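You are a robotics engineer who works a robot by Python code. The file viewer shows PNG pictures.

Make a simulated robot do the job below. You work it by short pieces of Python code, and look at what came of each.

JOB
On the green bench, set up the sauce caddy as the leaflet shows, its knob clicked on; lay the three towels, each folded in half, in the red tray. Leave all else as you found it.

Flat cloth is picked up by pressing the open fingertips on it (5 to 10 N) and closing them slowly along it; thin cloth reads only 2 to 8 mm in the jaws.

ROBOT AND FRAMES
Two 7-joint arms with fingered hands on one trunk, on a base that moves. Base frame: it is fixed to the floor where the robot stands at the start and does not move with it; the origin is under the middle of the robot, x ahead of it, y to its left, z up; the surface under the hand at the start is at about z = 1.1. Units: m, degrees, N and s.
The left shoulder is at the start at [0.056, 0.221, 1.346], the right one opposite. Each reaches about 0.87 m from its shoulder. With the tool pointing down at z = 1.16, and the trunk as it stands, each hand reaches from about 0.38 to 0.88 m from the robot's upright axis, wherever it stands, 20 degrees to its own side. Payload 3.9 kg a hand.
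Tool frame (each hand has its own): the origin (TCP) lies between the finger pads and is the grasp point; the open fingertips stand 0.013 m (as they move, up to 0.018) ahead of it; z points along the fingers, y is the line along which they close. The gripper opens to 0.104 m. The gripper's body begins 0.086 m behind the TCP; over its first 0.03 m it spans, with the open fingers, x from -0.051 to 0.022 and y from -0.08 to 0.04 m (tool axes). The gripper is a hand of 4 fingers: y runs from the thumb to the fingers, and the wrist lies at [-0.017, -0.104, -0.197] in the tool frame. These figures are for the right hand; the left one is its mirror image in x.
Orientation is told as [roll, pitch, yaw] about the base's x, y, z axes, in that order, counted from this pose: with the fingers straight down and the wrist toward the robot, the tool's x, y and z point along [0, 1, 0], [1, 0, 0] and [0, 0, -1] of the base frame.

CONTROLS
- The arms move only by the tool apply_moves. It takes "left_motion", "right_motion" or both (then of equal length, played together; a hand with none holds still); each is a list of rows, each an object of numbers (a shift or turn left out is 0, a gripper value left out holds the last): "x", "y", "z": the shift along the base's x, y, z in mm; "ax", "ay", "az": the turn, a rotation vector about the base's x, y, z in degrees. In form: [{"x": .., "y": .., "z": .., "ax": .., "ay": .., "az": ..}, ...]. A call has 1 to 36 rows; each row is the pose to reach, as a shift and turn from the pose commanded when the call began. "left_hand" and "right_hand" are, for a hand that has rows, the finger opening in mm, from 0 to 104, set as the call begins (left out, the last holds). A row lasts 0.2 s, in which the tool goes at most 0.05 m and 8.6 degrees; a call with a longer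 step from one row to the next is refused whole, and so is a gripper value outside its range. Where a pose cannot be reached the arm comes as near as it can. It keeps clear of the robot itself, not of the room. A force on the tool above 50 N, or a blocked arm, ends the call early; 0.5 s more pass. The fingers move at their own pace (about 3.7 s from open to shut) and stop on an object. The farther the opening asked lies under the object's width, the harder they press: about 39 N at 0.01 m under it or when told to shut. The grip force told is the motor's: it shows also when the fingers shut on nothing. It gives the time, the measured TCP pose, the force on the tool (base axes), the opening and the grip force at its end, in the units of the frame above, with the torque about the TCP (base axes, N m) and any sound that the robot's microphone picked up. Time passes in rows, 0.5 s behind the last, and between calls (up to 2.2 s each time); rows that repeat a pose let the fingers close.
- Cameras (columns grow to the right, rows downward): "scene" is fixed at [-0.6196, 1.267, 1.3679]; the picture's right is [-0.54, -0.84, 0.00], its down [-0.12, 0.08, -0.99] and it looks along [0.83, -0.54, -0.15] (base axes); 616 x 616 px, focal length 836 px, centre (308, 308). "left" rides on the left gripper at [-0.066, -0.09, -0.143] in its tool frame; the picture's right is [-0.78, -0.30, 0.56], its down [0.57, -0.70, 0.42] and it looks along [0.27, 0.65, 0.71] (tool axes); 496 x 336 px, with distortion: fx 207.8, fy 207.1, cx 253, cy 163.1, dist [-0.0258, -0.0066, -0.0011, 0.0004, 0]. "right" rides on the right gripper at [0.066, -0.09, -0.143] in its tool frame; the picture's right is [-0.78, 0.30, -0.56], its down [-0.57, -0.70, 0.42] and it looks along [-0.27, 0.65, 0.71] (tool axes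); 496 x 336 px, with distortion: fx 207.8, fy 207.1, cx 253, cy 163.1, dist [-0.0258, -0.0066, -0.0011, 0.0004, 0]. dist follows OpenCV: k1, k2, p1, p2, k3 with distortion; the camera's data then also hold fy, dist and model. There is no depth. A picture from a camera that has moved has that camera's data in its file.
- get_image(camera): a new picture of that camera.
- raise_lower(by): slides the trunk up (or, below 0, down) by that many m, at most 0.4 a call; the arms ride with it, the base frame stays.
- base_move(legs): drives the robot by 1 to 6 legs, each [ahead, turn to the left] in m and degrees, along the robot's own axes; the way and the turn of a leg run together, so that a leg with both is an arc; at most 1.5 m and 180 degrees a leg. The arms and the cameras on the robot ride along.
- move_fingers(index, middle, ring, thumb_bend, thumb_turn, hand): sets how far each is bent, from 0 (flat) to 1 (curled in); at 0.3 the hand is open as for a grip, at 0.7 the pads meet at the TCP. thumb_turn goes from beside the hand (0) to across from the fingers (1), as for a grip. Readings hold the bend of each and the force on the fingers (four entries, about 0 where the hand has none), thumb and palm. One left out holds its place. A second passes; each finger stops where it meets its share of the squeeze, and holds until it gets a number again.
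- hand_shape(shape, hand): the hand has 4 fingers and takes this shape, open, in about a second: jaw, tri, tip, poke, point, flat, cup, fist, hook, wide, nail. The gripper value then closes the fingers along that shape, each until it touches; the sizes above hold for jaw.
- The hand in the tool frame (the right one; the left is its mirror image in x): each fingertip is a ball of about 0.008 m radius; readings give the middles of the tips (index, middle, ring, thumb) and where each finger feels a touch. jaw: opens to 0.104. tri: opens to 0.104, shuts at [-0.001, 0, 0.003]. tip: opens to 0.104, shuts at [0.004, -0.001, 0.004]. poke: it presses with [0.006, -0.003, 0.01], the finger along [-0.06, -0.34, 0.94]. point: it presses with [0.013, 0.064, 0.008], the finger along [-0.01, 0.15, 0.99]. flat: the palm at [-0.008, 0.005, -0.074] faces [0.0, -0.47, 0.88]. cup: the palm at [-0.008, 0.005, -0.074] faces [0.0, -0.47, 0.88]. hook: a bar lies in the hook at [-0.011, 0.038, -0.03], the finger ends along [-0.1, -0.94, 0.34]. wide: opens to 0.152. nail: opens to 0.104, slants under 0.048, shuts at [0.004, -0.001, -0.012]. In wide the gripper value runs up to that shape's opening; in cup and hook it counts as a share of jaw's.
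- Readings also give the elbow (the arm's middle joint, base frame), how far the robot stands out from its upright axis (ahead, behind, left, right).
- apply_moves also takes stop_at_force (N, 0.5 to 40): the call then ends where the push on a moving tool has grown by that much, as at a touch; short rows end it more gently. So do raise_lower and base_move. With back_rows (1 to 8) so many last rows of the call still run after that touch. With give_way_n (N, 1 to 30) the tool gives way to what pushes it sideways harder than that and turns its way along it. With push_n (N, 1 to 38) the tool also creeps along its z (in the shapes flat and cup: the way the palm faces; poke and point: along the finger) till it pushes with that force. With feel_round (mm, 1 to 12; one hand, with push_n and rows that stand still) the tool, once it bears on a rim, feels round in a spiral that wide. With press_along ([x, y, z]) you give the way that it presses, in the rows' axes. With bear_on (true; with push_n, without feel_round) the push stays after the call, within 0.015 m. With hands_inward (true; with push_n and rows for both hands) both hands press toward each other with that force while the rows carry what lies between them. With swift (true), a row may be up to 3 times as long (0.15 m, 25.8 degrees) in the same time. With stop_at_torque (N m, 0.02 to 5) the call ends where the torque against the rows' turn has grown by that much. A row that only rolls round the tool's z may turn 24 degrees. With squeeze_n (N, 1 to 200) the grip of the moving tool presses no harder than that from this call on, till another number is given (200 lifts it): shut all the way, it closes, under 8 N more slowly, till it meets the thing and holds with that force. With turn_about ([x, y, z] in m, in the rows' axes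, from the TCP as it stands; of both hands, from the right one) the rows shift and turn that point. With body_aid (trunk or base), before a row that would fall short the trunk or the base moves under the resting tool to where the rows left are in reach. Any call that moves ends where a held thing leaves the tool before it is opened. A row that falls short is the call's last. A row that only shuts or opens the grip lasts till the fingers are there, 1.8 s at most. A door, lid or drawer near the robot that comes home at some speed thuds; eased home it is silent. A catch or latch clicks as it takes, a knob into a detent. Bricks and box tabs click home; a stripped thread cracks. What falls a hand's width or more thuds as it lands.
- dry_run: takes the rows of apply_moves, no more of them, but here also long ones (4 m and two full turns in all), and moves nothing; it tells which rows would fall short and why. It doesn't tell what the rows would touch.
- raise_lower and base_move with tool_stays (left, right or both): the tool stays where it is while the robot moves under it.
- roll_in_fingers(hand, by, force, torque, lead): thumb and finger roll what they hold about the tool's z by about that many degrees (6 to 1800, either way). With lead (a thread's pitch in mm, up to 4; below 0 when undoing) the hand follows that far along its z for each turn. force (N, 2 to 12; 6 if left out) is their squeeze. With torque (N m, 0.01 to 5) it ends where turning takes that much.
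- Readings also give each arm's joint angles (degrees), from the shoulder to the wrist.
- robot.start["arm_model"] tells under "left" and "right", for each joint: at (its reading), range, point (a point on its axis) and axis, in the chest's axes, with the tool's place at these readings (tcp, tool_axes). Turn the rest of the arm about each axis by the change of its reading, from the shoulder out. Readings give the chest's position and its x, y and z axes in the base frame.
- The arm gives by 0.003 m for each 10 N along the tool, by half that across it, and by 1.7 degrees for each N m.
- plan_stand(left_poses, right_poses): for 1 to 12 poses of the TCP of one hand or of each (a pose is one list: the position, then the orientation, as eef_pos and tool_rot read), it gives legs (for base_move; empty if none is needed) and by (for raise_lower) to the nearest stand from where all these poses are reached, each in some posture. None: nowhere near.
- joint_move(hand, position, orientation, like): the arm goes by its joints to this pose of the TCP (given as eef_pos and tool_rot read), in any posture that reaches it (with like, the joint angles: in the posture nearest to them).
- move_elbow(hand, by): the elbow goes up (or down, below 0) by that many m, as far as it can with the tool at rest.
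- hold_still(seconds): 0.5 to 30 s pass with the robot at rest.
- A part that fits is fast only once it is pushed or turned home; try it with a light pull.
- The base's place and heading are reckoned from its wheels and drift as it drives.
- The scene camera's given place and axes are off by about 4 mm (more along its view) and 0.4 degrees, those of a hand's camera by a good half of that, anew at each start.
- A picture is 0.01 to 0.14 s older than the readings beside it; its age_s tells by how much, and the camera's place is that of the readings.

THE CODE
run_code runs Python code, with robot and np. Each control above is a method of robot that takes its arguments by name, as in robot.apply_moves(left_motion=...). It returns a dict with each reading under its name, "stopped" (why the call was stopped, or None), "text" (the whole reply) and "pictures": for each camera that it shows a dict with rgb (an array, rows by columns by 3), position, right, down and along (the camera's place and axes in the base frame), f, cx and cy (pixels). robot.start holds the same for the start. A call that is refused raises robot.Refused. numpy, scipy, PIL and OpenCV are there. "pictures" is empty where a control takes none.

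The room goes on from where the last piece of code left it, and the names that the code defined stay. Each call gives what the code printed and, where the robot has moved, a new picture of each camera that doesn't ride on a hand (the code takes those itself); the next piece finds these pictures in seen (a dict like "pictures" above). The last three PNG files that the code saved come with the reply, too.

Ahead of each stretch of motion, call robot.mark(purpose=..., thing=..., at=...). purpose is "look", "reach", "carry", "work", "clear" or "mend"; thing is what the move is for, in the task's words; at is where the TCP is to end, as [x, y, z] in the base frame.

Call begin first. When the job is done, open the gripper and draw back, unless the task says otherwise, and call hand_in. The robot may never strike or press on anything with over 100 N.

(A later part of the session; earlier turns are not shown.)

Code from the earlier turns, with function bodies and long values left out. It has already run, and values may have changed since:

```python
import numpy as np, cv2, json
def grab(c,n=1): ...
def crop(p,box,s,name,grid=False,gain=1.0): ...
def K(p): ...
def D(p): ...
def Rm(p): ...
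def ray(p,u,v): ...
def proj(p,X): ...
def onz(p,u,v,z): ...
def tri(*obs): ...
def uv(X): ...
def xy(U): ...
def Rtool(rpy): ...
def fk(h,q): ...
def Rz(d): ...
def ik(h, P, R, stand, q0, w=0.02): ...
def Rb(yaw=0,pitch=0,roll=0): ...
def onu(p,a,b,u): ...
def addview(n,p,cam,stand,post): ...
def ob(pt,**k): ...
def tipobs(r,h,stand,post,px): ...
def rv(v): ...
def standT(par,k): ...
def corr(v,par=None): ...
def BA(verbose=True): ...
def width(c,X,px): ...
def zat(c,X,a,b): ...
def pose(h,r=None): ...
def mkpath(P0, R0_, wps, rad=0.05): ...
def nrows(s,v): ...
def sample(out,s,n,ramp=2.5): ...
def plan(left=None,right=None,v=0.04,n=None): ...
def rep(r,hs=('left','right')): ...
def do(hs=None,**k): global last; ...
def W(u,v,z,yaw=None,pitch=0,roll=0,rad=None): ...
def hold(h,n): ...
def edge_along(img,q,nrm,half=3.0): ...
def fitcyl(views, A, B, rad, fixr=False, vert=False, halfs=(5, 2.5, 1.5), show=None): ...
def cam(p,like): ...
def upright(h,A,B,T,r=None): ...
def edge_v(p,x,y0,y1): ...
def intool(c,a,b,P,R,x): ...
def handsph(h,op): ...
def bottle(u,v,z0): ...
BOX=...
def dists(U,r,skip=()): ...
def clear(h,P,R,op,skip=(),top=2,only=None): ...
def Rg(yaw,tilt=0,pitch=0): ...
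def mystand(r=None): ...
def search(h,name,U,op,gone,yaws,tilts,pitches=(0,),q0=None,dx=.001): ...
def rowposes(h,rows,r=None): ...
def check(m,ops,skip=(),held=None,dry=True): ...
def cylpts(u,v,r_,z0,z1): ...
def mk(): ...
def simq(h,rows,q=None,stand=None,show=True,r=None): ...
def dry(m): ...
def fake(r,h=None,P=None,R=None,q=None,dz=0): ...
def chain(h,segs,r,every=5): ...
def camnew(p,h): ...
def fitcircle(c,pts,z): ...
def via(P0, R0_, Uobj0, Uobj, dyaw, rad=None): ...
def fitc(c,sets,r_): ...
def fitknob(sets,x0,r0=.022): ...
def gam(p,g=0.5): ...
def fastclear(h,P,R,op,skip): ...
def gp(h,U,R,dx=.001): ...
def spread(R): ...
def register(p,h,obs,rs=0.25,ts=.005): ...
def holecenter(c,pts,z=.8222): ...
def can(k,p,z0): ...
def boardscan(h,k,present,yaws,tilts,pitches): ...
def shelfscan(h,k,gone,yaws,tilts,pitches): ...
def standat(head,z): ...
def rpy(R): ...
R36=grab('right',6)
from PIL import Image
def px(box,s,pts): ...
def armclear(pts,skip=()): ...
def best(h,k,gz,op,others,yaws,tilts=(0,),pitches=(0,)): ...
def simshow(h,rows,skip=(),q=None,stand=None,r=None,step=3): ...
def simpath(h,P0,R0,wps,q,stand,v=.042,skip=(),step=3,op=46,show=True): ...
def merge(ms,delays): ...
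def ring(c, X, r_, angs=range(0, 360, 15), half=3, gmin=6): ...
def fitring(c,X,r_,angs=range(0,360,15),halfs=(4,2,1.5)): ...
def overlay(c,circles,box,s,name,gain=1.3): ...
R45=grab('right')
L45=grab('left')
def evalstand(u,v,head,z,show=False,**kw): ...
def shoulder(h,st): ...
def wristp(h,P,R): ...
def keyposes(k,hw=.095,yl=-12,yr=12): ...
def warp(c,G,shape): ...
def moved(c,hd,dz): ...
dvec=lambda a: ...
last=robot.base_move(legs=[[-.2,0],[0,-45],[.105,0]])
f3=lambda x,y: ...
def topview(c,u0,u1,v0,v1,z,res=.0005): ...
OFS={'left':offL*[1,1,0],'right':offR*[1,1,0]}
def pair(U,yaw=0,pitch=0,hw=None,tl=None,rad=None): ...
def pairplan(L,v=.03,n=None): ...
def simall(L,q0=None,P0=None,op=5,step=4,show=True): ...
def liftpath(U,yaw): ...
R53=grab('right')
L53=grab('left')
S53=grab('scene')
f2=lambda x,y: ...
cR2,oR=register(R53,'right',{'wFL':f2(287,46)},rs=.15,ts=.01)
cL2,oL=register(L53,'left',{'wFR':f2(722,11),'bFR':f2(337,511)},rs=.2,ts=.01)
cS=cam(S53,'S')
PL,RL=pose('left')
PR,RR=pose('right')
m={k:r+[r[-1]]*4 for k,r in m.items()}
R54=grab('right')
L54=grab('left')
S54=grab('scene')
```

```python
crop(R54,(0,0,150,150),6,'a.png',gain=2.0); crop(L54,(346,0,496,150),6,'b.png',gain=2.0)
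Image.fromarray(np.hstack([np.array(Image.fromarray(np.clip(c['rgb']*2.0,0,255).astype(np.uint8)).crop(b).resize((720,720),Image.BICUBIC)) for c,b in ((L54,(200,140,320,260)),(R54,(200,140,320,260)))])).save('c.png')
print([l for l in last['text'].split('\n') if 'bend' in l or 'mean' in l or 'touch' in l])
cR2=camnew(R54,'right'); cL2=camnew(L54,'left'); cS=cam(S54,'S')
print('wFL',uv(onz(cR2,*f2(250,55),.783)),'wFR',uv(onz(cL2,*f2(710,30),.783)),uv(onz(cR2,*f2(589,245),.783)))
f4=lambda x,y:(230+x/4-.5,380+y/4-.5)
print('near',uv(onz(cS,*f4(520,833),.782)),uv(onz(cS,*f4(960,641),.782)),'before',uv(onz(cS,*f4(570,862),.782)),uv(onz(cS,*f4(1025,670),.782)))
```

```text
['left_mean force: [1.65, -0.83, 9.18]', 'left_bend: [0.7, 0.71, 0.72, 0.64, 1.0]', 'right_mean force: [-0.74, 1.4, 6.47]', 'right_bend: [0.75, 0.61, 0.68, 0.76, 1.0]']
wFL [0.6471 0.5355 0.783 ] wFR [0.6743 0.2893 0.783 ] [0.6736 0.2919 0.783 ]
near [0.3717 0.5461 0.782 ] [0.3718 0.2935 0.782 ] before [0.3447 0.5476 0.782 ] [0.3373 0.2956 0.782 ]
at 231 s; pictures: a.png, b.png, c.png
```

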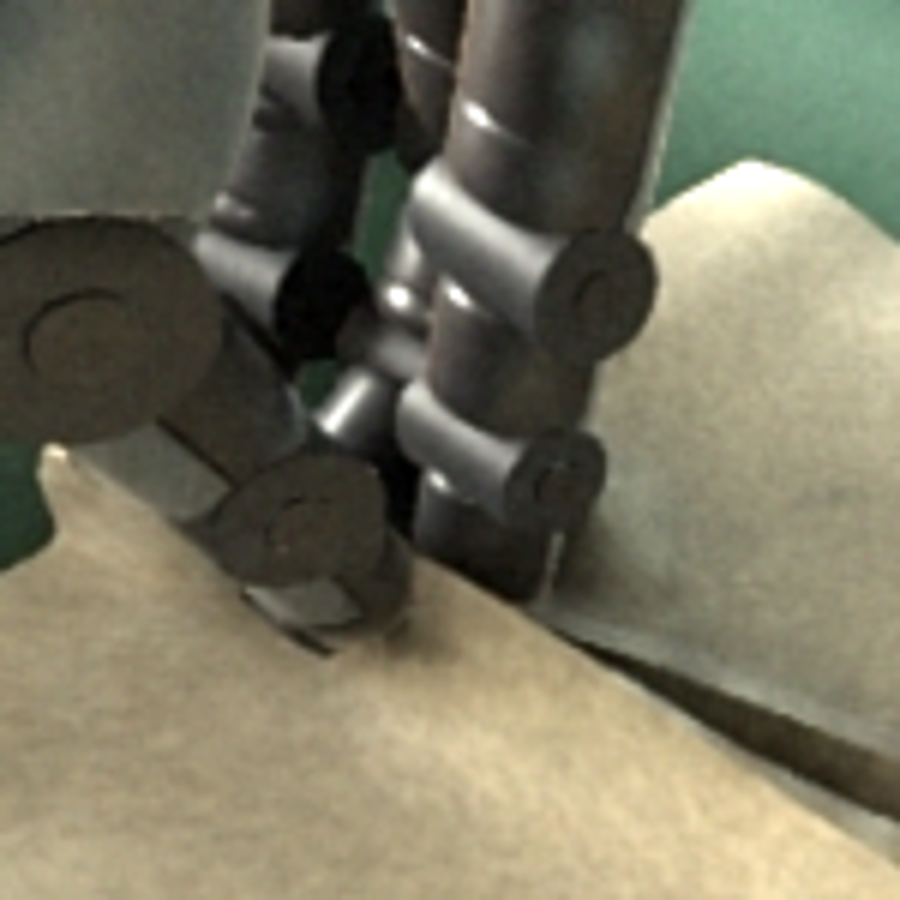

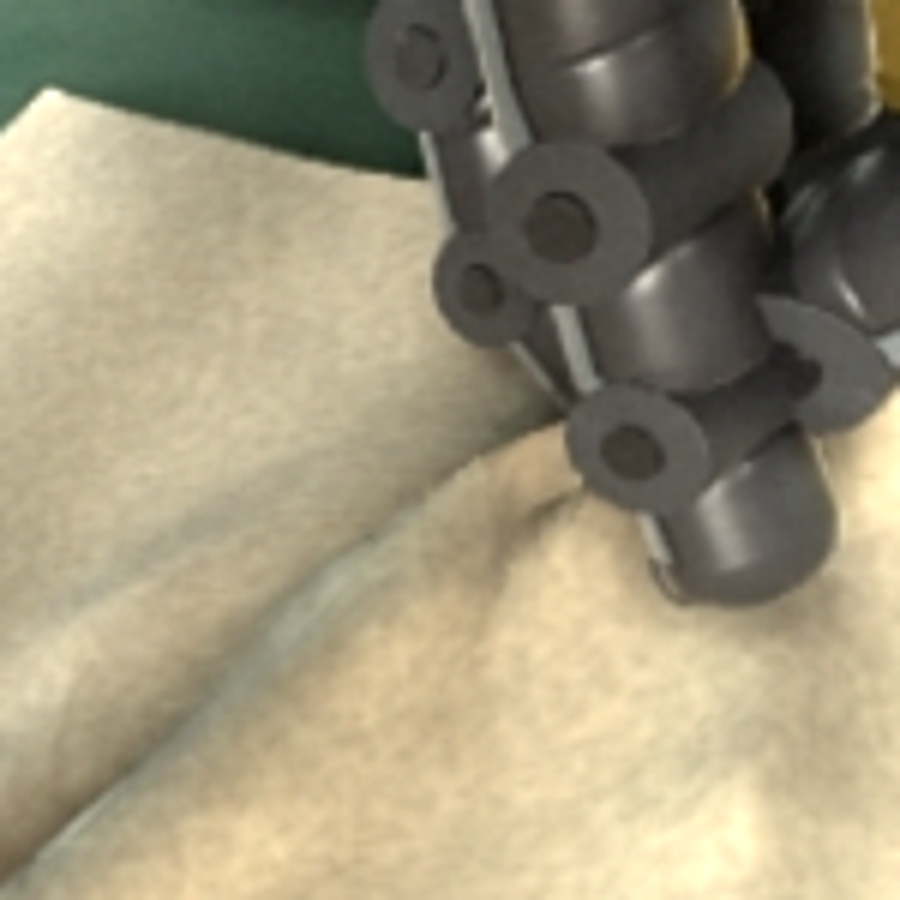

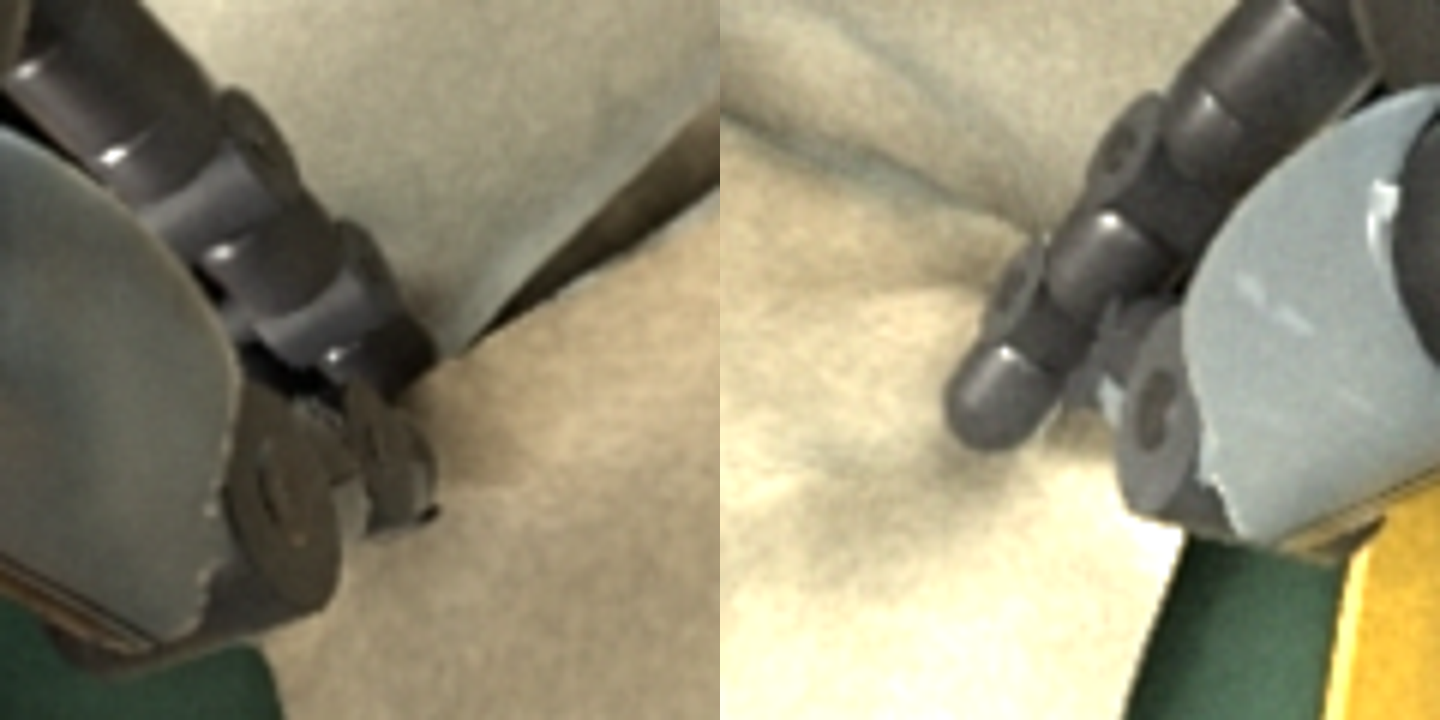

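```python
rows=[{'z':z,'x':float(xy([-z*.12,0,0])[0]),'y':float(xy([-z*.12,0,0])[1])} for z in (6,14,24,36,48,58,64)]
robot.mark(purpose='work',thing='white towel',at=(pose('right')[0]+[0,0,.064]).tolist())
do(left_motion=rows,right_motion=rows)
def look(n,box=(230,380,530,616),s=4,g=1.3):
    R_,L_,S_=grab('right'),grab('left'),grab('scene'); globals().update({'R%d'%n:R_,'L%d'%n:L_,'S%d'%n:S_})
    crop(R_,(0,0,496,336),2,'a.png',gain=g); crop(L_,(0,0,496,336),2,'b.png',gain=g); crop(S_,box,s,'c.png',gain=1.2)
look(55)
```

```text
t 232.5 stopped: None
left joints allow a turn about the tool's z of: [20.0, -50.0]
right joints allow a turn about the tool's z of: [30.0, -70.0]
left uv [0.5141 0.4974 0.8572] rot [-1.2, -0.7, 5.3] F [-0.1, -0.5, -0.8] T [0.01, -0.07, 0.01] gap 0.0 grip 39.2 ff [0.0, 0.0, 0.1, 0.0, 0.0, 0.1]
   q [44.2, 91.4, -82.3, 111.4, 28.9, -27.4, 78.1] elbow [0.14 0.65 1.24] tips [[-0.0071, 0.0027, 0.0041], [0.0109, 0.0025, 0.004], [0.0288, 0.0004, -0.0007], [0.0001, -0.0138, 0.0016]]
right uv [0.5052 0.317  0.8525] rot [7.0, -1.5, 5.2] F [0.2, 0.3, -0.5] T [0.01, -0.01, 0.02] gap 0.0063 grip 39.0 ff [0.1, 0.1, 0.0, 0.0, 0.0, 0.0]
   q [55.4, 3.1, -74.9, 74.4, 15.4, -71.9, 88.1] elbow [ 0.24 -0.03  1.06] tips [[0.006, -0.0103, -0.0014], [-0.0108, 0.0218, 0.0021], [-0.0296, 0.0021, -0.0021], [-0.0054, 0.0115, -0.0071]]
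chest [-0.0839, 0.1553, 1.2222]
at 232 s; pictures: scene, a.png, b.png, c.png
```

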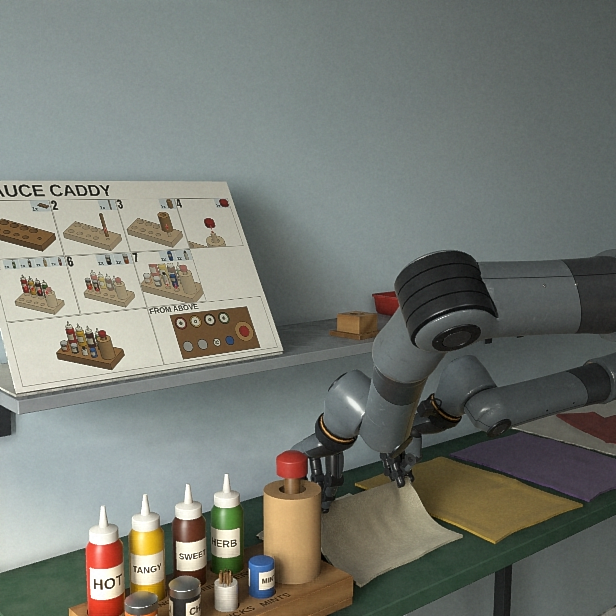

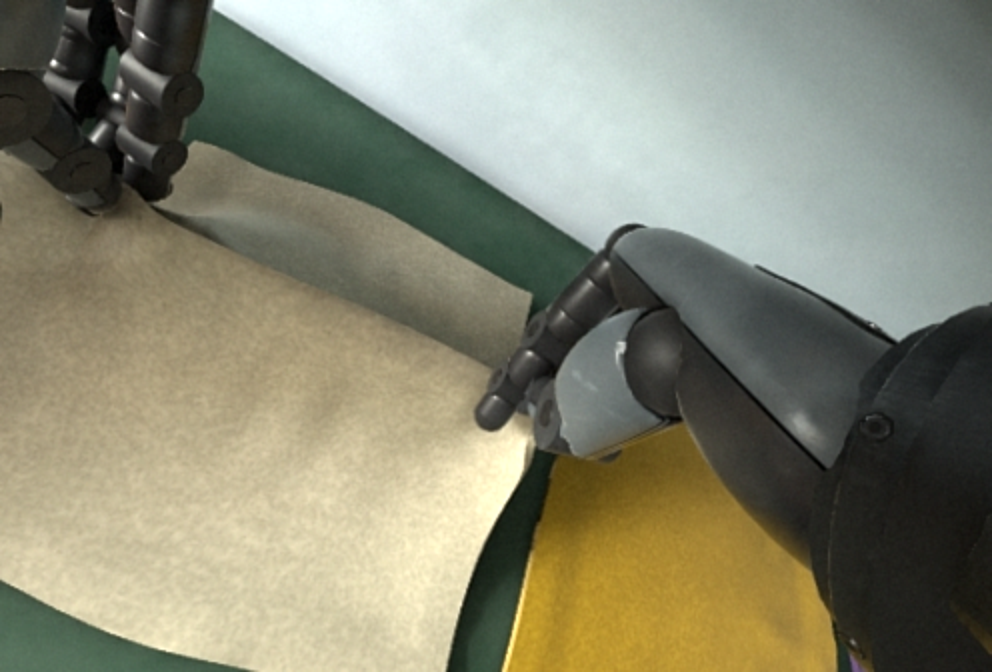

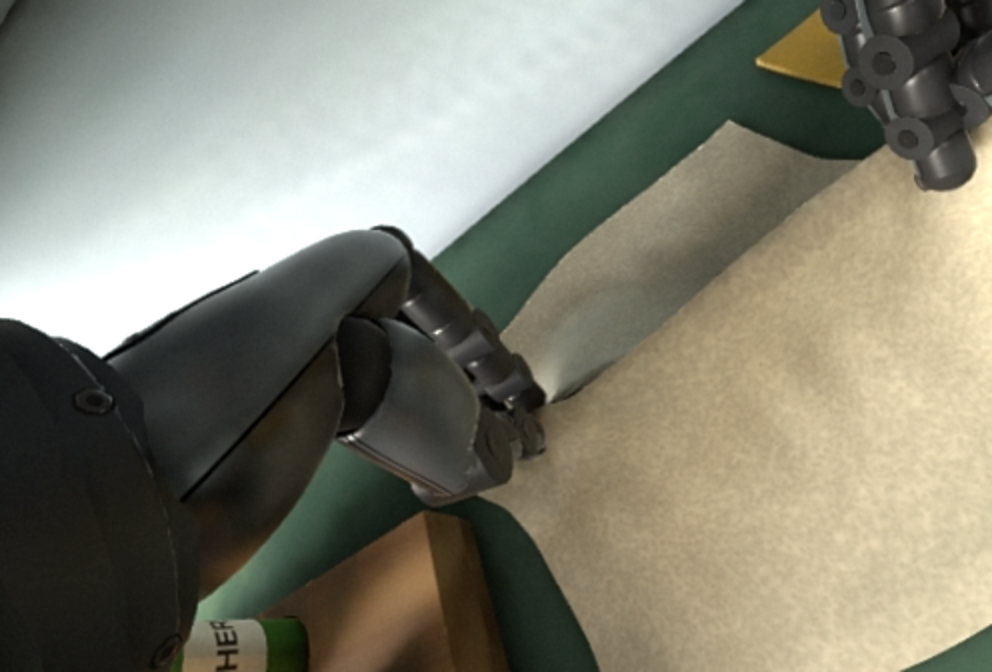

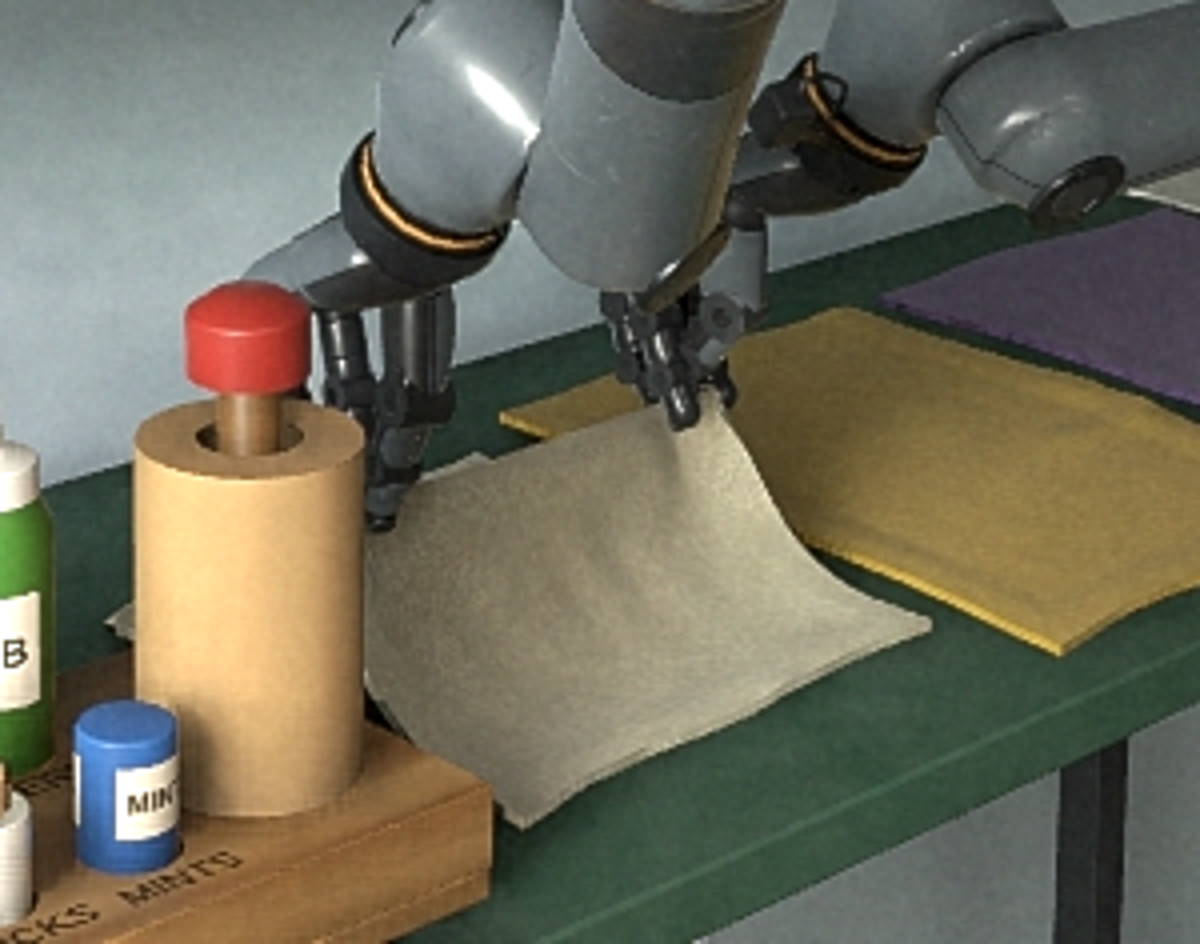

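```python
def setref(yaw0,pitch0):
    global GR
    GR={h:pose(h) for h in ('left','right')}; GR['c']=(GR['left'][0]+OFS['left']+GR['right'][0]+OFS['right'])/2; GR['R']=Rg(yaw0,0,pitch0)
    print('ref',uv(GR['c']),'span',uv(GR['left'][0]+OFS['left']-GR['right'][0]-OFS['right']))
def prel(U,yaw=0,pitch=0,rad=None,d={}):
    Rq=Rg(yaw,0,pitch)@GR['R'].T; o={}
    for h in ('left','right'):
        P,R=GR[h]; P=xy(U)+Rq@(P+OFS[h]-GR['c'])-OFS[h]+xy(d.get(h,[0,0,0])); o[h]=(P,Rq@R) if rad is None else (P,Rq@R,rad)
    return o
OFS={'left':xy([-.002,.0015,0]),'right':xy([0,.002,0])}
setref(-2,-1)
L1_=[prel((.472,.405,.978),-2,-2,rad=.05),prel((.466,.19,.995),-1,-4)]
m=pairplan(L1_,v=.03); check(m,{'left':5,'right':5}); simall(L1_,step=2)
```

```text
ref [0.5087 0.4089 0.8548] span [0.0069 0.18   0.0047]
left 13 rows; clearance [(4, 24.6, 'shelf', 'palm'), (5, 20.4, 'shelf', 'middle'), (6, 21.0, 'shelf', 'middle'), (7, 21.9, 'shelf', 'middle'), (8, 23.1, 'shelf', 'middle'), (9, 23.7, 'shelf', 'middle'), (10, 24.0, 'shelf', 'middle'), (11, 24.3, 'shelf', 'middle'), (12, 24.5, 'shelf', 'middle')]
right 13 rows; clearance []
hand-hand min 0.021
every row is in reach
left
    (0, [44, 93, -82, 113, 30, -28, 78], 0.0, [0.14, 0.65, 1.24], (60, 'post'), (44.2, 'post', 'wrist'), [0.512, 0.497, 0.865])
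    (2, [47, 103, -78, 124, 39, -31, 72], 0.0, [0.1, 0.66, 1.29], (101, 'shelf'), (45.4, 'shelf', 'palm'), [0.492, 0.495, 0.932])
    (4, [48, 106, -71, 135, 43, -41, 75], 0.0, [0.09, 0.65, 1.3], (135, 'shelf'), (20.6, 'shelf', 'middle'), [0.476, 0.442, 0.984])
    (6, [49, 93, -66, 138, 38, -57, 82], 0.0, [0.14, 0.65, 1.26], (143, 'shelf'), (23.5, 'shelf', 'middle'), [0.473, 0.356, 0.991])
    (8, [57, 80, -72, 138, 36, -69, 88], 0.0, [0.2, 0.62, 1.23], (149, 'shelf'), (24.3, 'shelf', 'middle'), [0.47, 0.287, 0.997])
    (9, [58, 79, -72, 137, 36, -70, 89], 0.0, [0.21, 0.62, 1.23], (149, 'shelf'), (24.5, 'shelf', 'middle'), [0.47, 0.279, 0.997])
   rows 10 worst arm ((60, 'post'), 0) hand ((20.6, 'shelf', 'middle'), 4) max err 0.0 j6 -70 j4 138
right
    (0, [55, 3, -74, 76, 15, -73, 88], 0.0, [0.24, -0.03, 1.06], (93, 'shelf'), (69.9, 'bench', 'ring'), [0.503, 0.317, 0.861])
    (2, [52, 3, -66, 86, 12, -85, 82], 0.0, [0.23, -0.03, 1.05], (114, 'shelf'), (54.9, 'shelf', 'palm'), [0.483, 0.315, 0.927])
    (4, [46, 8, -58, 102, 8, -94, 73], 0.0, [0.22, -0.07, 1.03], (141, 'trayF'), (32.3, 'shelf', 'middle'), [0.468, 0.261, 0.98])
    (6, [34, 13, -48, 113, 4, -95, 60], 0.0, [0.17, -0.1, 1.0], (129, 'trayF'), (32.8, 'shelf', 'middle'), [0.466, 0.175, 0.987])
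    (8, [26, 18, -39, 121, 5, -94, 51], 0.0, [0.14, -0.13, 0.98], (133, 'trayF'), (33.0, 'shelf', 'middle'), [0.464, 0.107, 0.992])
    (9, [25, 18, -38, 122, 5, -94, 50], 0.0, [0.14, -0.14, 0.98], (133, 'trayF'), (33.0, 'shelf', 'middle'), [0.464, 0.098, 0.993])
   rows 10 worst arm ((93, 'shelf'), 0) hand ((32.3, 'shelf', 'middle'), 4) max err 0.0 j6 -95 j4 122
at 232 s; pictures: scene
```

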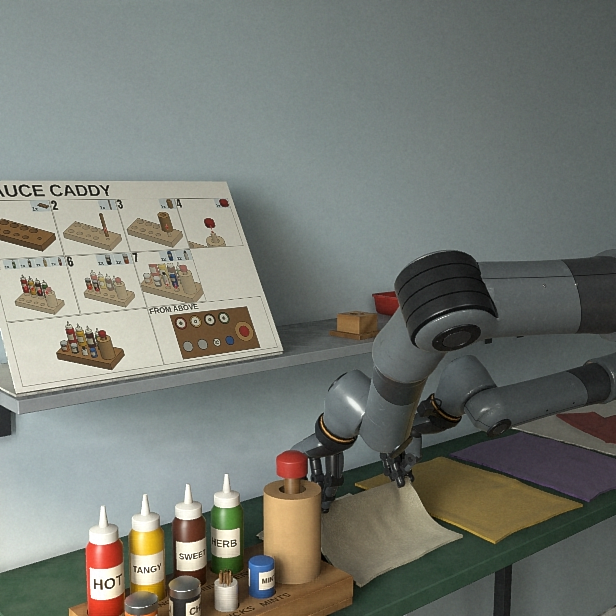

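```python
robot.mark(purpose='carry',thing='white towel',at=L1_[-1]['right'][0].tolist())
do(**m)
look(56,box=(300,360,560,570),s=4.5)
```

```text
t 235.5 stopped: None
left joints allow a turn about the tool's z of: [250.0, -60.0]
right joints allow a turn about the tool's z of: [40.0, -240.0]
left uv [0.4696 0.2779 0.9979] rot [-1.2, -3.3, 6.0] F [-0.3, -0.5, 0.0] T [0.02, -0.04, 0.01] gap 0.0 grip 39.5 ff [0.1, 0.0, 0.0, 0.1, 0.0, 0.0]
   q [62.1, 79.6, -75.9, 137.5, 36.6, -69.0, 89.8] elbow [0.21 0.62 1.24] tips [[-0.0071, 0.0027, 0.0041], [0.0109, 0.0025, 0.004], [0.0288, 0.0004, -0.0007], [0.0001, -0.0138, 0.0016]]
right uv [0.4639 0.0977 0.9929] rot [6.9, -4.2, 6.4] F [0.0, 0.4, -0.3] T [-0.01, -0.01, 0.0] gap 0.0063 grip 39.2 ff [0.0, 0.0, 0.0, 0.1, 0.0, 0.1]
   q [41.3, 42.1, -53.2, 125.8, 23.2, -85.6, 73.3] elbow [ 0.18 -0.23  1.07] tips [[0.0062, -0.0098, -0.0018], [-0.0108, 0.0218, 0.0021], [-0.0304, 0.0022, -0.0025], [-0.0054, 0.0115, -0.0071]]
chest [-0.0838, 0.1551, 1.2225]
at 236 s; pictures: scene, a.png, b.png, c.png
```

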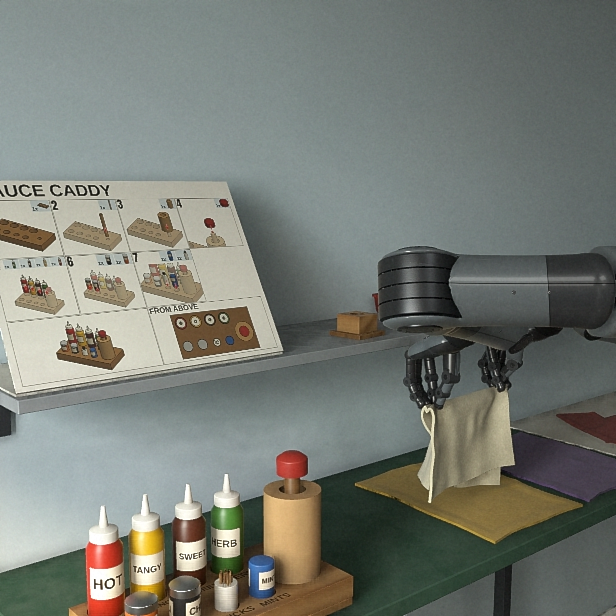

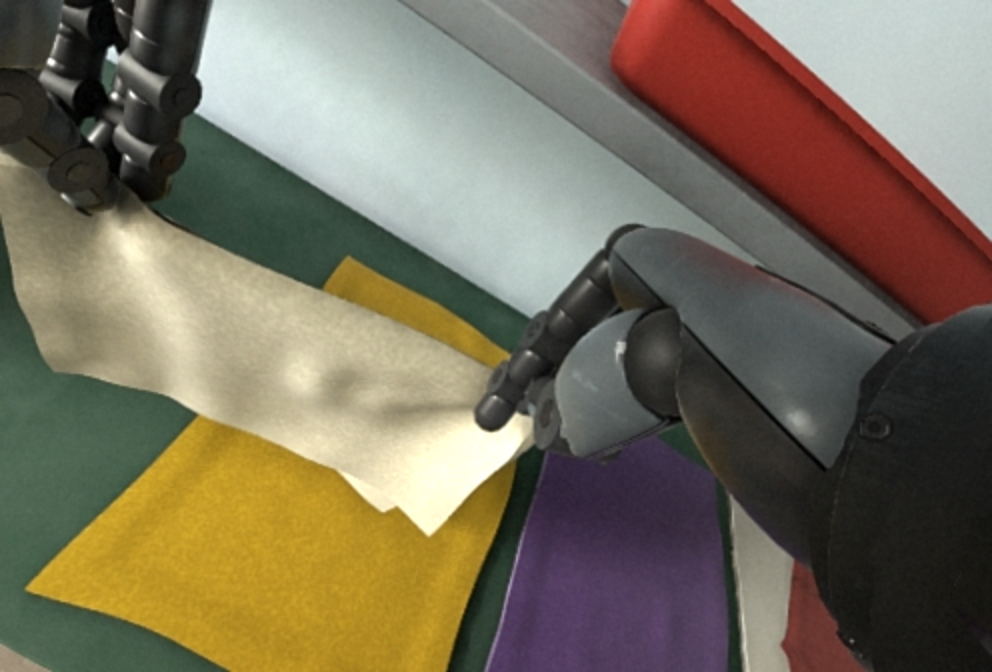

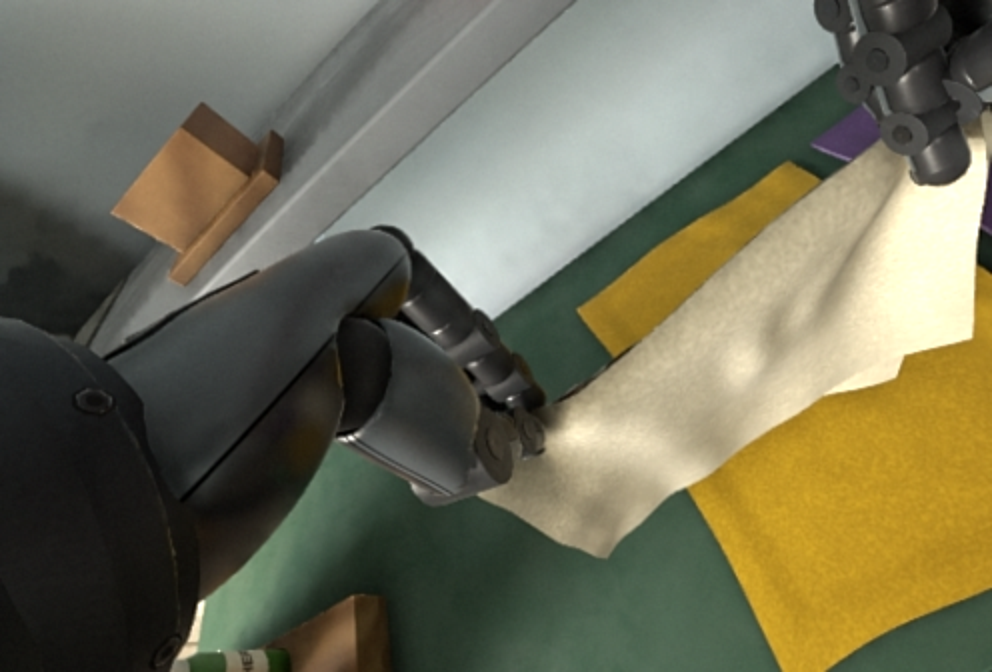

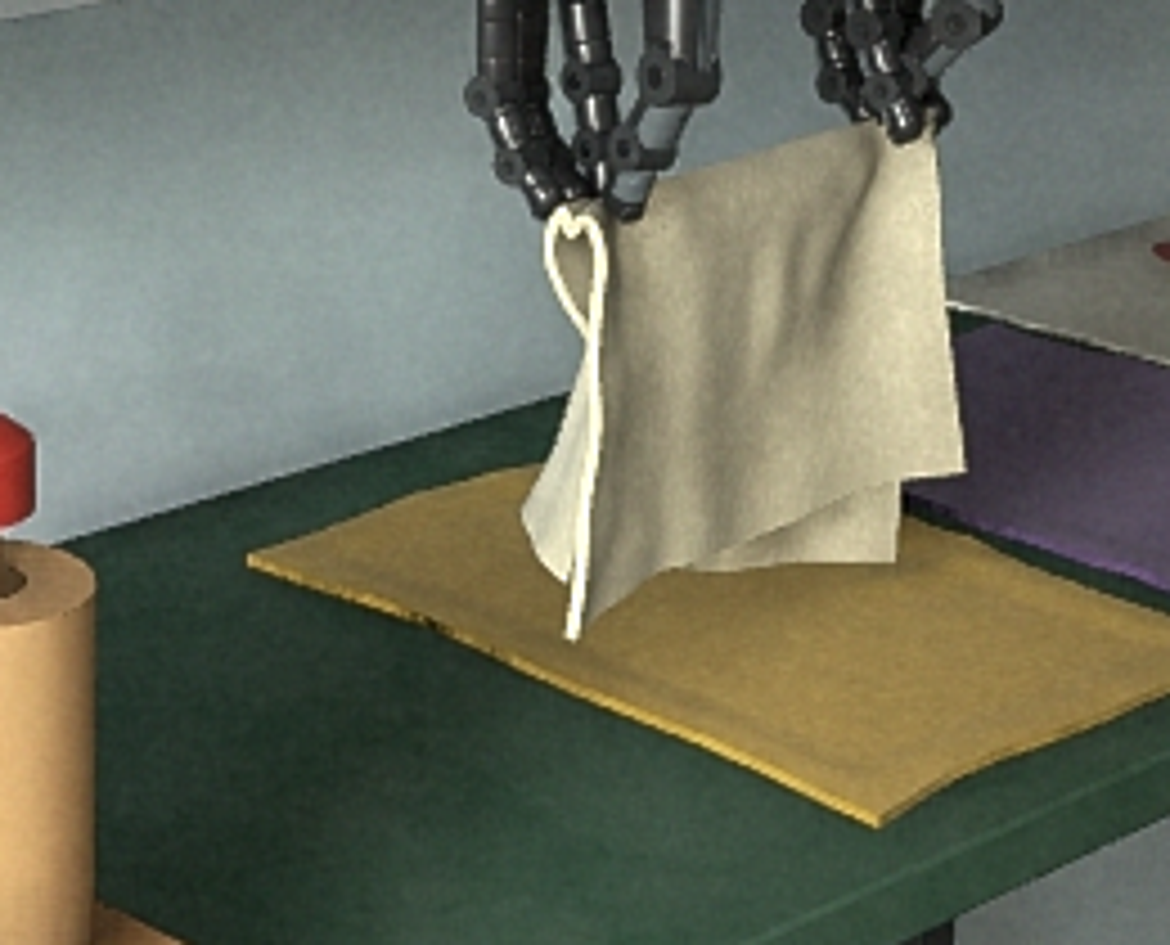

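```python
def camtrue(p,h):
    c=dict(camnew(p,h)); c['position']=c['position']+OFS[h]; return c
cR=camtrue(R56,'right'); cL=camtrue(L56,'left'); cS=cam(S56,'S')
fs=lambda x,y:(300+x/4.5-.5,360+y/4.5-.5)
def T3(*obs):
    A=np.zeros((3,3)); b=np.zeros(3)
    for c,p in obs:
        o,d=ray(c,*p); d=d/np.linalg.norm(d); M=np.eye(3)-np.outer(d,d); A+=M; b+=M@o
    X=np.linalg.solve(A,b); return uv(X).round(4),[round(float(np.linalg.norm(proj(c,X)-p)),1) for c,p in obs]
print('NR',T3((cS,fs(965,470)),(cR,f2(429,536)),(cL,f2(973,339))))
print('FR',T3((cS,fs(896,562)),(cR,f2(383,512)),(cL,f2(897,377))))
print('NL',T3((cS,fs(572,640)),(cR,f2(50,370)),(cL,f2(606,558))))
for p in ((523,515),(568,585),(690,570),(570,210)):
    o,d=ray(cS,*fs(*p)); o=uv(o); d=uv(d); print(p,[ (o+d*(v-o[1])/d[1]).round(3).tolist() for v in (.32,.30,.28,.24)])
crop(S56,(400,395,470,510),9,'c.png',grid=10,gain=1.2)
```

```text
NR (array([0.4434, 0.0739, 0.8433]), [0.2, 0.5, 0.3])
FR (array([0.4556, 0.1035, 0.8072]), [0.2, 0.6, 0.9])
NL (array([0.4386, 0.3239, 0.8349]), [0.5, 3.4, 2.3])
(523, 515) [[0.469, 0.32, 0.875], [0.486, 0.3, 0.865], [0.504, 0.28, 0.856], [0.539, 0.24, 0.836]]
(568, 585) [[0.446, 0.32, 0.854], [0.463, 0.3, 0.844], [0.48, 0.28, 0.834], [0.515, 0.24, 0.814]]
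(690, 570) [[0.388, 0.32, 0.876], [0.405, 0.3, 0.866], [0.421, 0.28, 0.857], [0.453, 0.24, 0.838]]
(570, 210) [[0.449, 0.32, 0.997], [0.466, 0.3, 0.99], [0.484, 0.28, 0.983], [0.518, 0.24, 0.968]]
at 236 s; pictures: c.png
```

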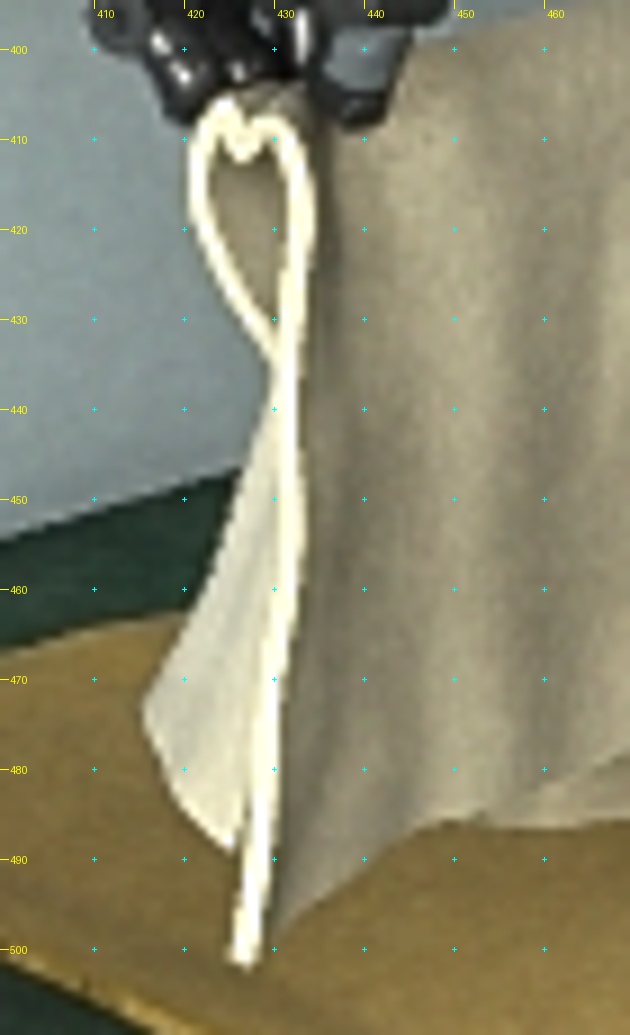

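```python
look(57,box=(380,370,540,520),s=6)
cR=camtrue(R57,'right'); cL=camtrue(L57,'left')
for p in ((216,121),(400,233),(525,312)): print('wall foot R',uv(onz(cR,*f2(*p),.777)))
for p in ((500,315),(700,165),(835,66)): print('wall foot L',uv(onz(cL,*f2(*p),.777)))
c=dict(camnew(R45,'right')); c['position']=c['position']+xy([-.0014,.0044,0])
cb=camnew(R36,'right')
Image.fromarray(np.hstack([topview(c,.50,.78,-.22,.18,z,.0006) for z in (1.137,1.103)])).save('a.png')
for p in ((212,158),(246,171)): print('wall/shelf R45',uv(onz(c,*p,1.10)))
c=dict(camnew(L45,'left')); c['position']=c['position']+xy([-.0034,.0014,0])
for p in ((245,197),(300,162),(400,103)): print('wall/shelf L45',uv(onz(c,*p,1.10)))
```

```text
wall foot R [0.7653 0.4735 0.777 ]
wall foot R [0.766  0.2292 0.777 ]
wall foot R [0.7619 0.0399 0.777 ]
wall foot L [0.7686 0.3457 0.777 ]
wall foot L [0.764  0.0465 0.777 ]
wall foot L [ 0.7587 -0.1209  0.777 ]
wall/shelf R45 [ 0.7492 -0.1881  1.1   ]
wall/shelf R45 [ 0.753  -0.2533  1.1   ]
wall/shelf L45 [0.7603 0.4713 1.1   ]
wall/shelf L45 [0.7625 0.3643 1.1   ]
wall/shelf L45 [0.7577 0.202  1.1   ]
at 238 s; pictures: b.png, c.png, a.png
```

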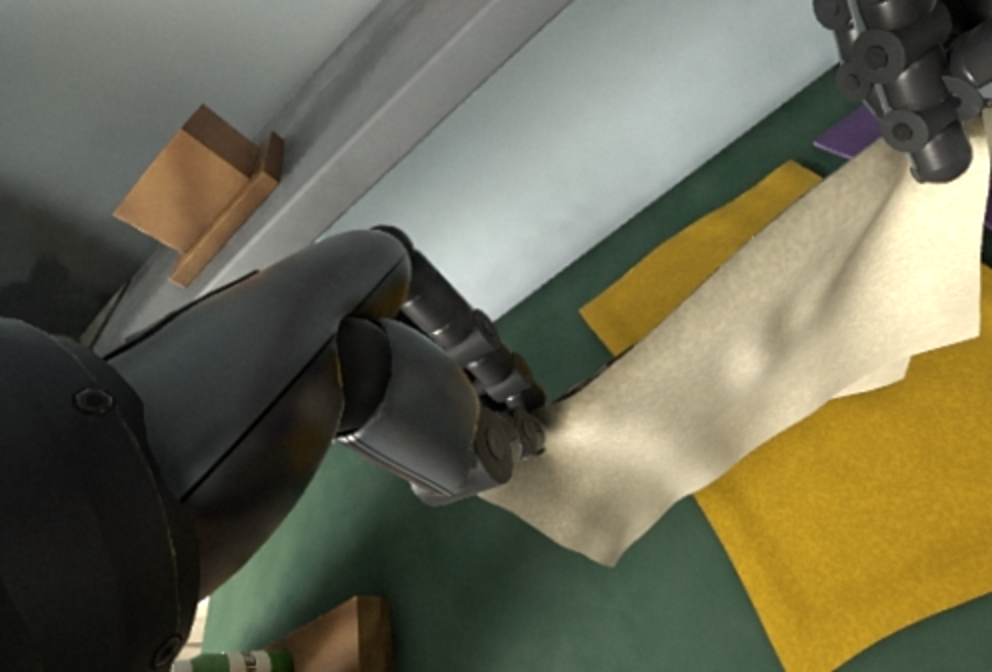

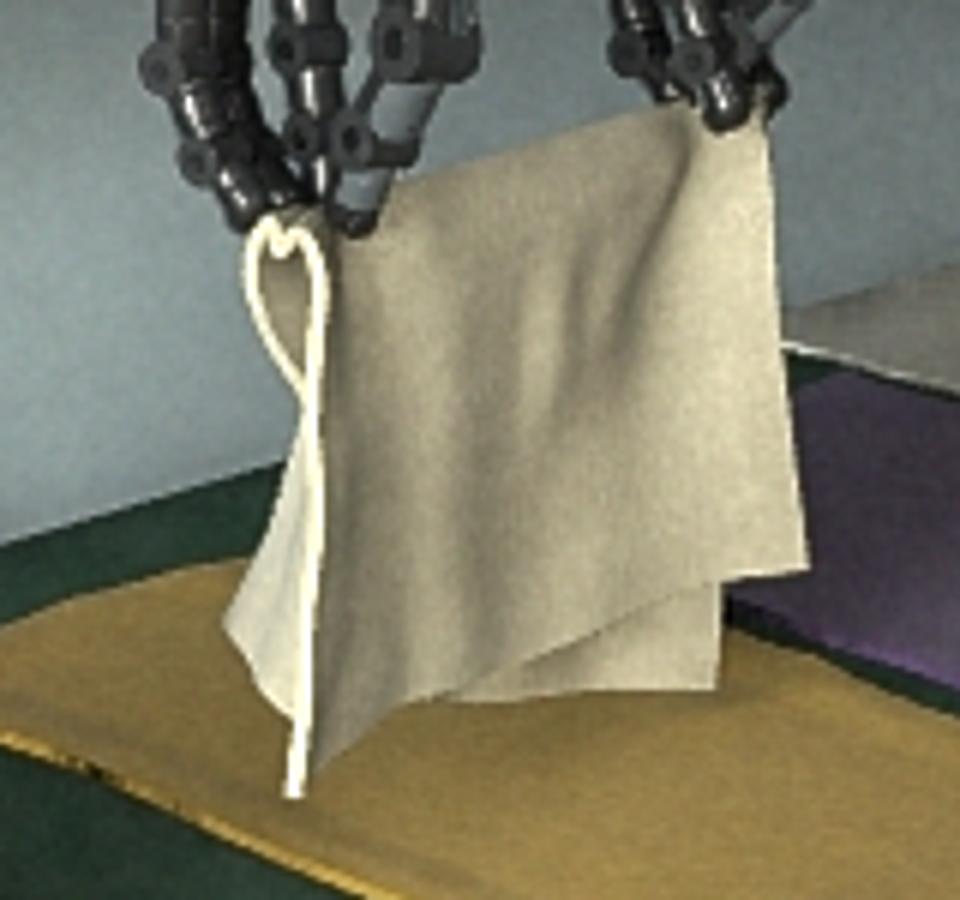

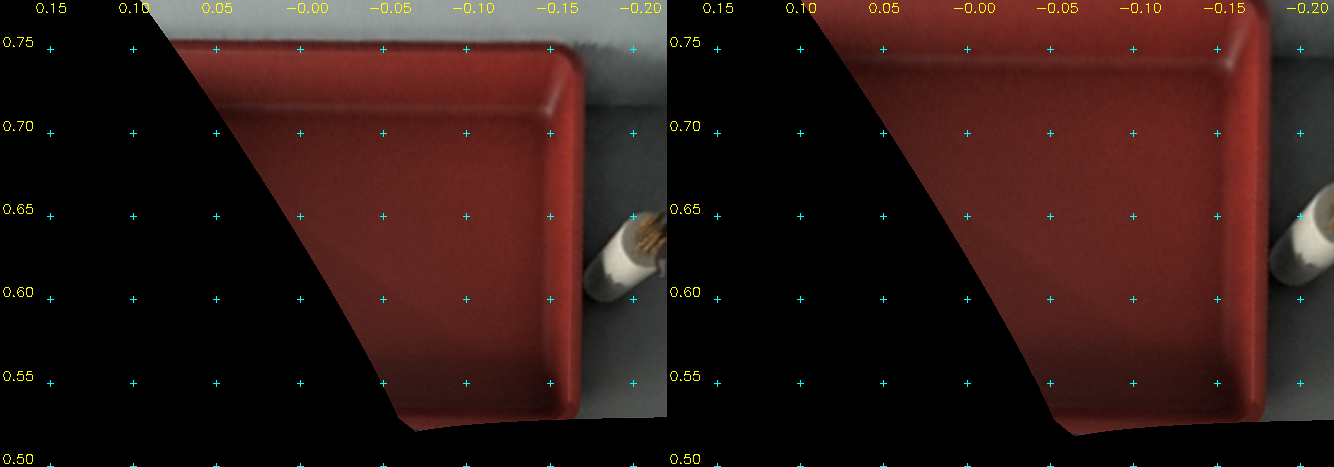

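```python
BOX['wall']=([.757,-2,0],[1,2,3]); BOX['trayB']=([.746,-.17,1.1],[.756,.145,1.137]); BOX['trayfloor']=([.53,-.17,1.1],[.75,.14,1.104])
dl={'left':[0,0,-.0025],'right':[0,0,.0025]}
L2_=[prel((.462,.135,1.13),0,-13,rad=.08,d=dl),prel((.47,.02,1.338),0,-30,rad=.06,d=dl),prel((.562,-.022,1.345),0,-33,d=dl)]
m=pairplan(L2_,v=.032); check(m,{'left':5,'right':5}); q1=simall(L2_,step=2)
L3_=[prel((.572,-.022,1.30),0,-33,rad=.01,d=dl),prel((.578,-.022,1.262),0,-33,rad=.01,d=dl),prel((.712,-.022,1.13),0,-35,d=dl)]
q2=simall(L3_,q1,L2_[-1],step=2,op=20)
```

```text
left 17 rows; clearance [(0, 23.6, 'shelf', 'middle'), (1, 19.6, 'shelf', 'middle'), (2, 19.4, 'shelf', 'middle')]
right 17 rows; clearance [(2, 17.1, 'trayF', 'middle'), (3, 15.9, 'trayF', 'middle'), (4, 20.2, 'trayF', 'middle')]
hand-hand min 0.02
every row is in reach
left
    (0, [63, 80, -75, 138, 37, -70, 90], 0.0, [0.21, 0.61, 1.24], (154, 'shelf'), (23.4, 'shelf', 'middle'), [0.469, 0.275, 1.005])
    (2, [61, 75, -63, 141, 40, -81, 88], 0.0, [0.22, 0.6, 1.23], (194, 'shelf'), (21.5, 'shelf', 'middle'), [0.467, 0.25, 1.065])
    (4, [65, 67, -55, 140, 42, -93, 88], 0.0, [0.25, 0.58, 1.23], (221, 'post'), (59.3, 'shelf', 'ring'), [0.465, 0.217, 1.138])
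    (6, [72, 56, -50, 136, 42, -103, 85], 0.0, [0.29, 0.53, 1.23], (217, 'shelf'), (81.7, 'trayF', 'index'), [0.467, 0.179, 1.21])
    (8, [79, 44, -47, 128, 37, -111, 80], 0.0, [0.32, 0.47, 1.24], (199, 'shelf'), (141.4, 'trayF', 'thumb'), [0.469, 0.14, 1.28])
    (10, [87, 36, -48, 114, 31, -109, 75], 0.0, [0.33, 0.42, 1.27], (206, 'shelf'), (186.7, 'trayF', 'thumb'), [0.498, 0.098, 1.337])
    (12, [94, 35, -56, 101, 32, -97, 76], 0.0, [0.33, 0.4, 1.3], (225, 'shelf'), (174.8, 'wall', 'middle'), [0.556, 0.07, 1.344])
    (13, [94, 35, -57, 100, 32, -96, 76], 0.0, [0.33, 0.4, 1.3], (226, 'shelf'), (167.6, 'wall', 'middle'), [0.563, 0.067, 1.345])
   rows 14 worst arm ((154, 'shelf'), 0) hand ((18.0, 'shelf', 'middle'), 1) max err 0.0 j6 -112 j4 141
right
    (0, [41, 42, -52, 127, 23, -86, 73], 0.0, [0.18, -0.23, 1.07], (136, 'trayF'), (29.8, 'trayF', 'middle'), [0.464, 0.095, 1.0])
    (2, [41, 45, -44, 132, 26, -90, 69], 0.0, [0.18, -0.24, 1.08], (167, 'trayF'), (15.0, 'trayF', 'middle'), [0.463, 0.07, 1.061])
    (4, [42, 48, -33, 136, 32, -93, 64], 0.0, [0.18, -0.26, 1.1], (212, 'trayF'), (29.3, 'trayF', 'middle'), [0.463, 0.038, 1.136])
    (6, [44, 51, -21, 137, 39, -94, 59], 0.0, [0.18, -0.27, 1.12], (238, 'shelf2'), (73.5, 'trayF', 'ring'), [0.465, -0.0, 1.208])
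    (8, [46, 54, -11, 135, 45, -93, 53], 0.0, [0.17, -0.28, 1.15], (243, 'shelf2'), (138.5, 'trayF', 'ring'), [0.468, -0.039, 1.279])
    (10, [50, 56, -5, 127, 47, -89, 45], 0.0, [0.18, -0.28, 1.16], (241, 'shelf2'), (187.1, 'trayF', 'thumb'), [0.497, -0.083, 1.337])
    (12, [53, 56, -9, 115, 46, -79, 39], 0.0, [0.19, -0.28, 1.17], (228, 'aprons'), (174.6, 'wall', 'middle'), [0.556, -0.111, 1.345])
    (13, [53, 56, -9, 113, 46, -78, 39], 0.0, [0.19, -0.28, 1.17], (226, 'aprons'), (167.3, 'wall', 'middle'), [0.563, -0.114, 1.345])
   rows 14 worst arm ((136, 'trayF'), 0) hand ((15.0, 'trayF', 'middle'), 2) max err 0.0 j6 -94 j4 137
left
    (0, [93, 35, -57, 100, 31, -96, 77], 0.0, [0.33, 0.4, 1.29], (223, 'shelf'), (163.5, 'wall', 'middle'), [0.565, 0.067, 1.337])
    (2, [89, 37, -64, 103, 27, -92, 83], 0.0, [0.33, 0.42, 1.27], (206, 'shelf'), (117.3, 'trayF', 'thumb'), [0.577, 0.067, 1.272])
    (4, [84, 35, -69, 95, 20, -82, 85], 0.0, [0.33, 0.41, 1.24], (145, 'trayF'), (79.4, 'trayL', 'ring'), [0.631, 0.067, 1.211])
    (6, [81, 30, -74, 81, 15, -70, 87], 0.0, [0.33, 0.4, 1.22], (73, 'trayF'), (28.0, 'trayfloor', 'thumb'), [0.689, 0.067, 1.153])
    (8, [81, 28, -76, 74, 14, -65, 89], 0.0, [0.33, 0.38, 1.21], (45, 'trayF'), (4.7, 'trayfloor', 'thumb'), [0.713, 0.067, 1.13])
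    (8, [81, 28, -76, 74, 14, -65, 89], 0.0, [0.33, 0.38, 1.21], (45, 'trayF'), (4.7, 'trayfloor', 'thumb'), [0.713, 0.067, 1.13])
   rows 9 worst arm ((45, 'trayF'), 8) hand ((4.7, 'trayfloor', 'thumb'), 8) max err 0.0 j6 -96 j4 103
right
    (0, [52, 55, -9, 114, 45, -77, 39], 0.0, [0.19, -0.28, 1.17], (224, 'aprons'), (163.2, 'wall', 'middle'), [0.565, -0.114, 1.337])
    (2, [43, 51, -10, 116, 38, -72, 38], 0.0, [0.17, -0.28, 1.12], (208, 'shelf2'), (117.8, 'trayF', 'thumb'), [0.577, -0.114, 1.273])
    (4, [41, 44, -14, 107, 30, -62, 35], 0.0, [0.18, -0.25, 1.09], (139, 'trayF'), (67.1, 'trayR', 'thumb'), [0.631, -0.114, 1.211])
    (6, [43, 38, -19, 93, 25, -50, 32], 0.0, [0.19, -0.22, 1.08], (63, 'trayF'), (16.6, 'trayR', 'ring'), [0.69, -0.114, 1.153])
    (8, [44, 36, -21, 86, 24, -45, 31], 0.0, [0.2, -0.21, 1.08], (34, 'trayF'), (3.1, 'trayR', 'ring'), [0.713, -0.114, 1.13])
    (8, [44, 36, -21, 86, 24, -45, 31], 0.0, [0.2, -0.21, 1.08], (34, 'trayF'), (3.1, 'trayR', 'ring'), [0.713, -0.114, 1.13])
   rows 9 worst arm ((34, 'trayF'), 8) hand ((3.1, 'trayR', 'ring'), 8) max err 0.0 j6 -77 j4 116
at 239 s; pictures: scene
```

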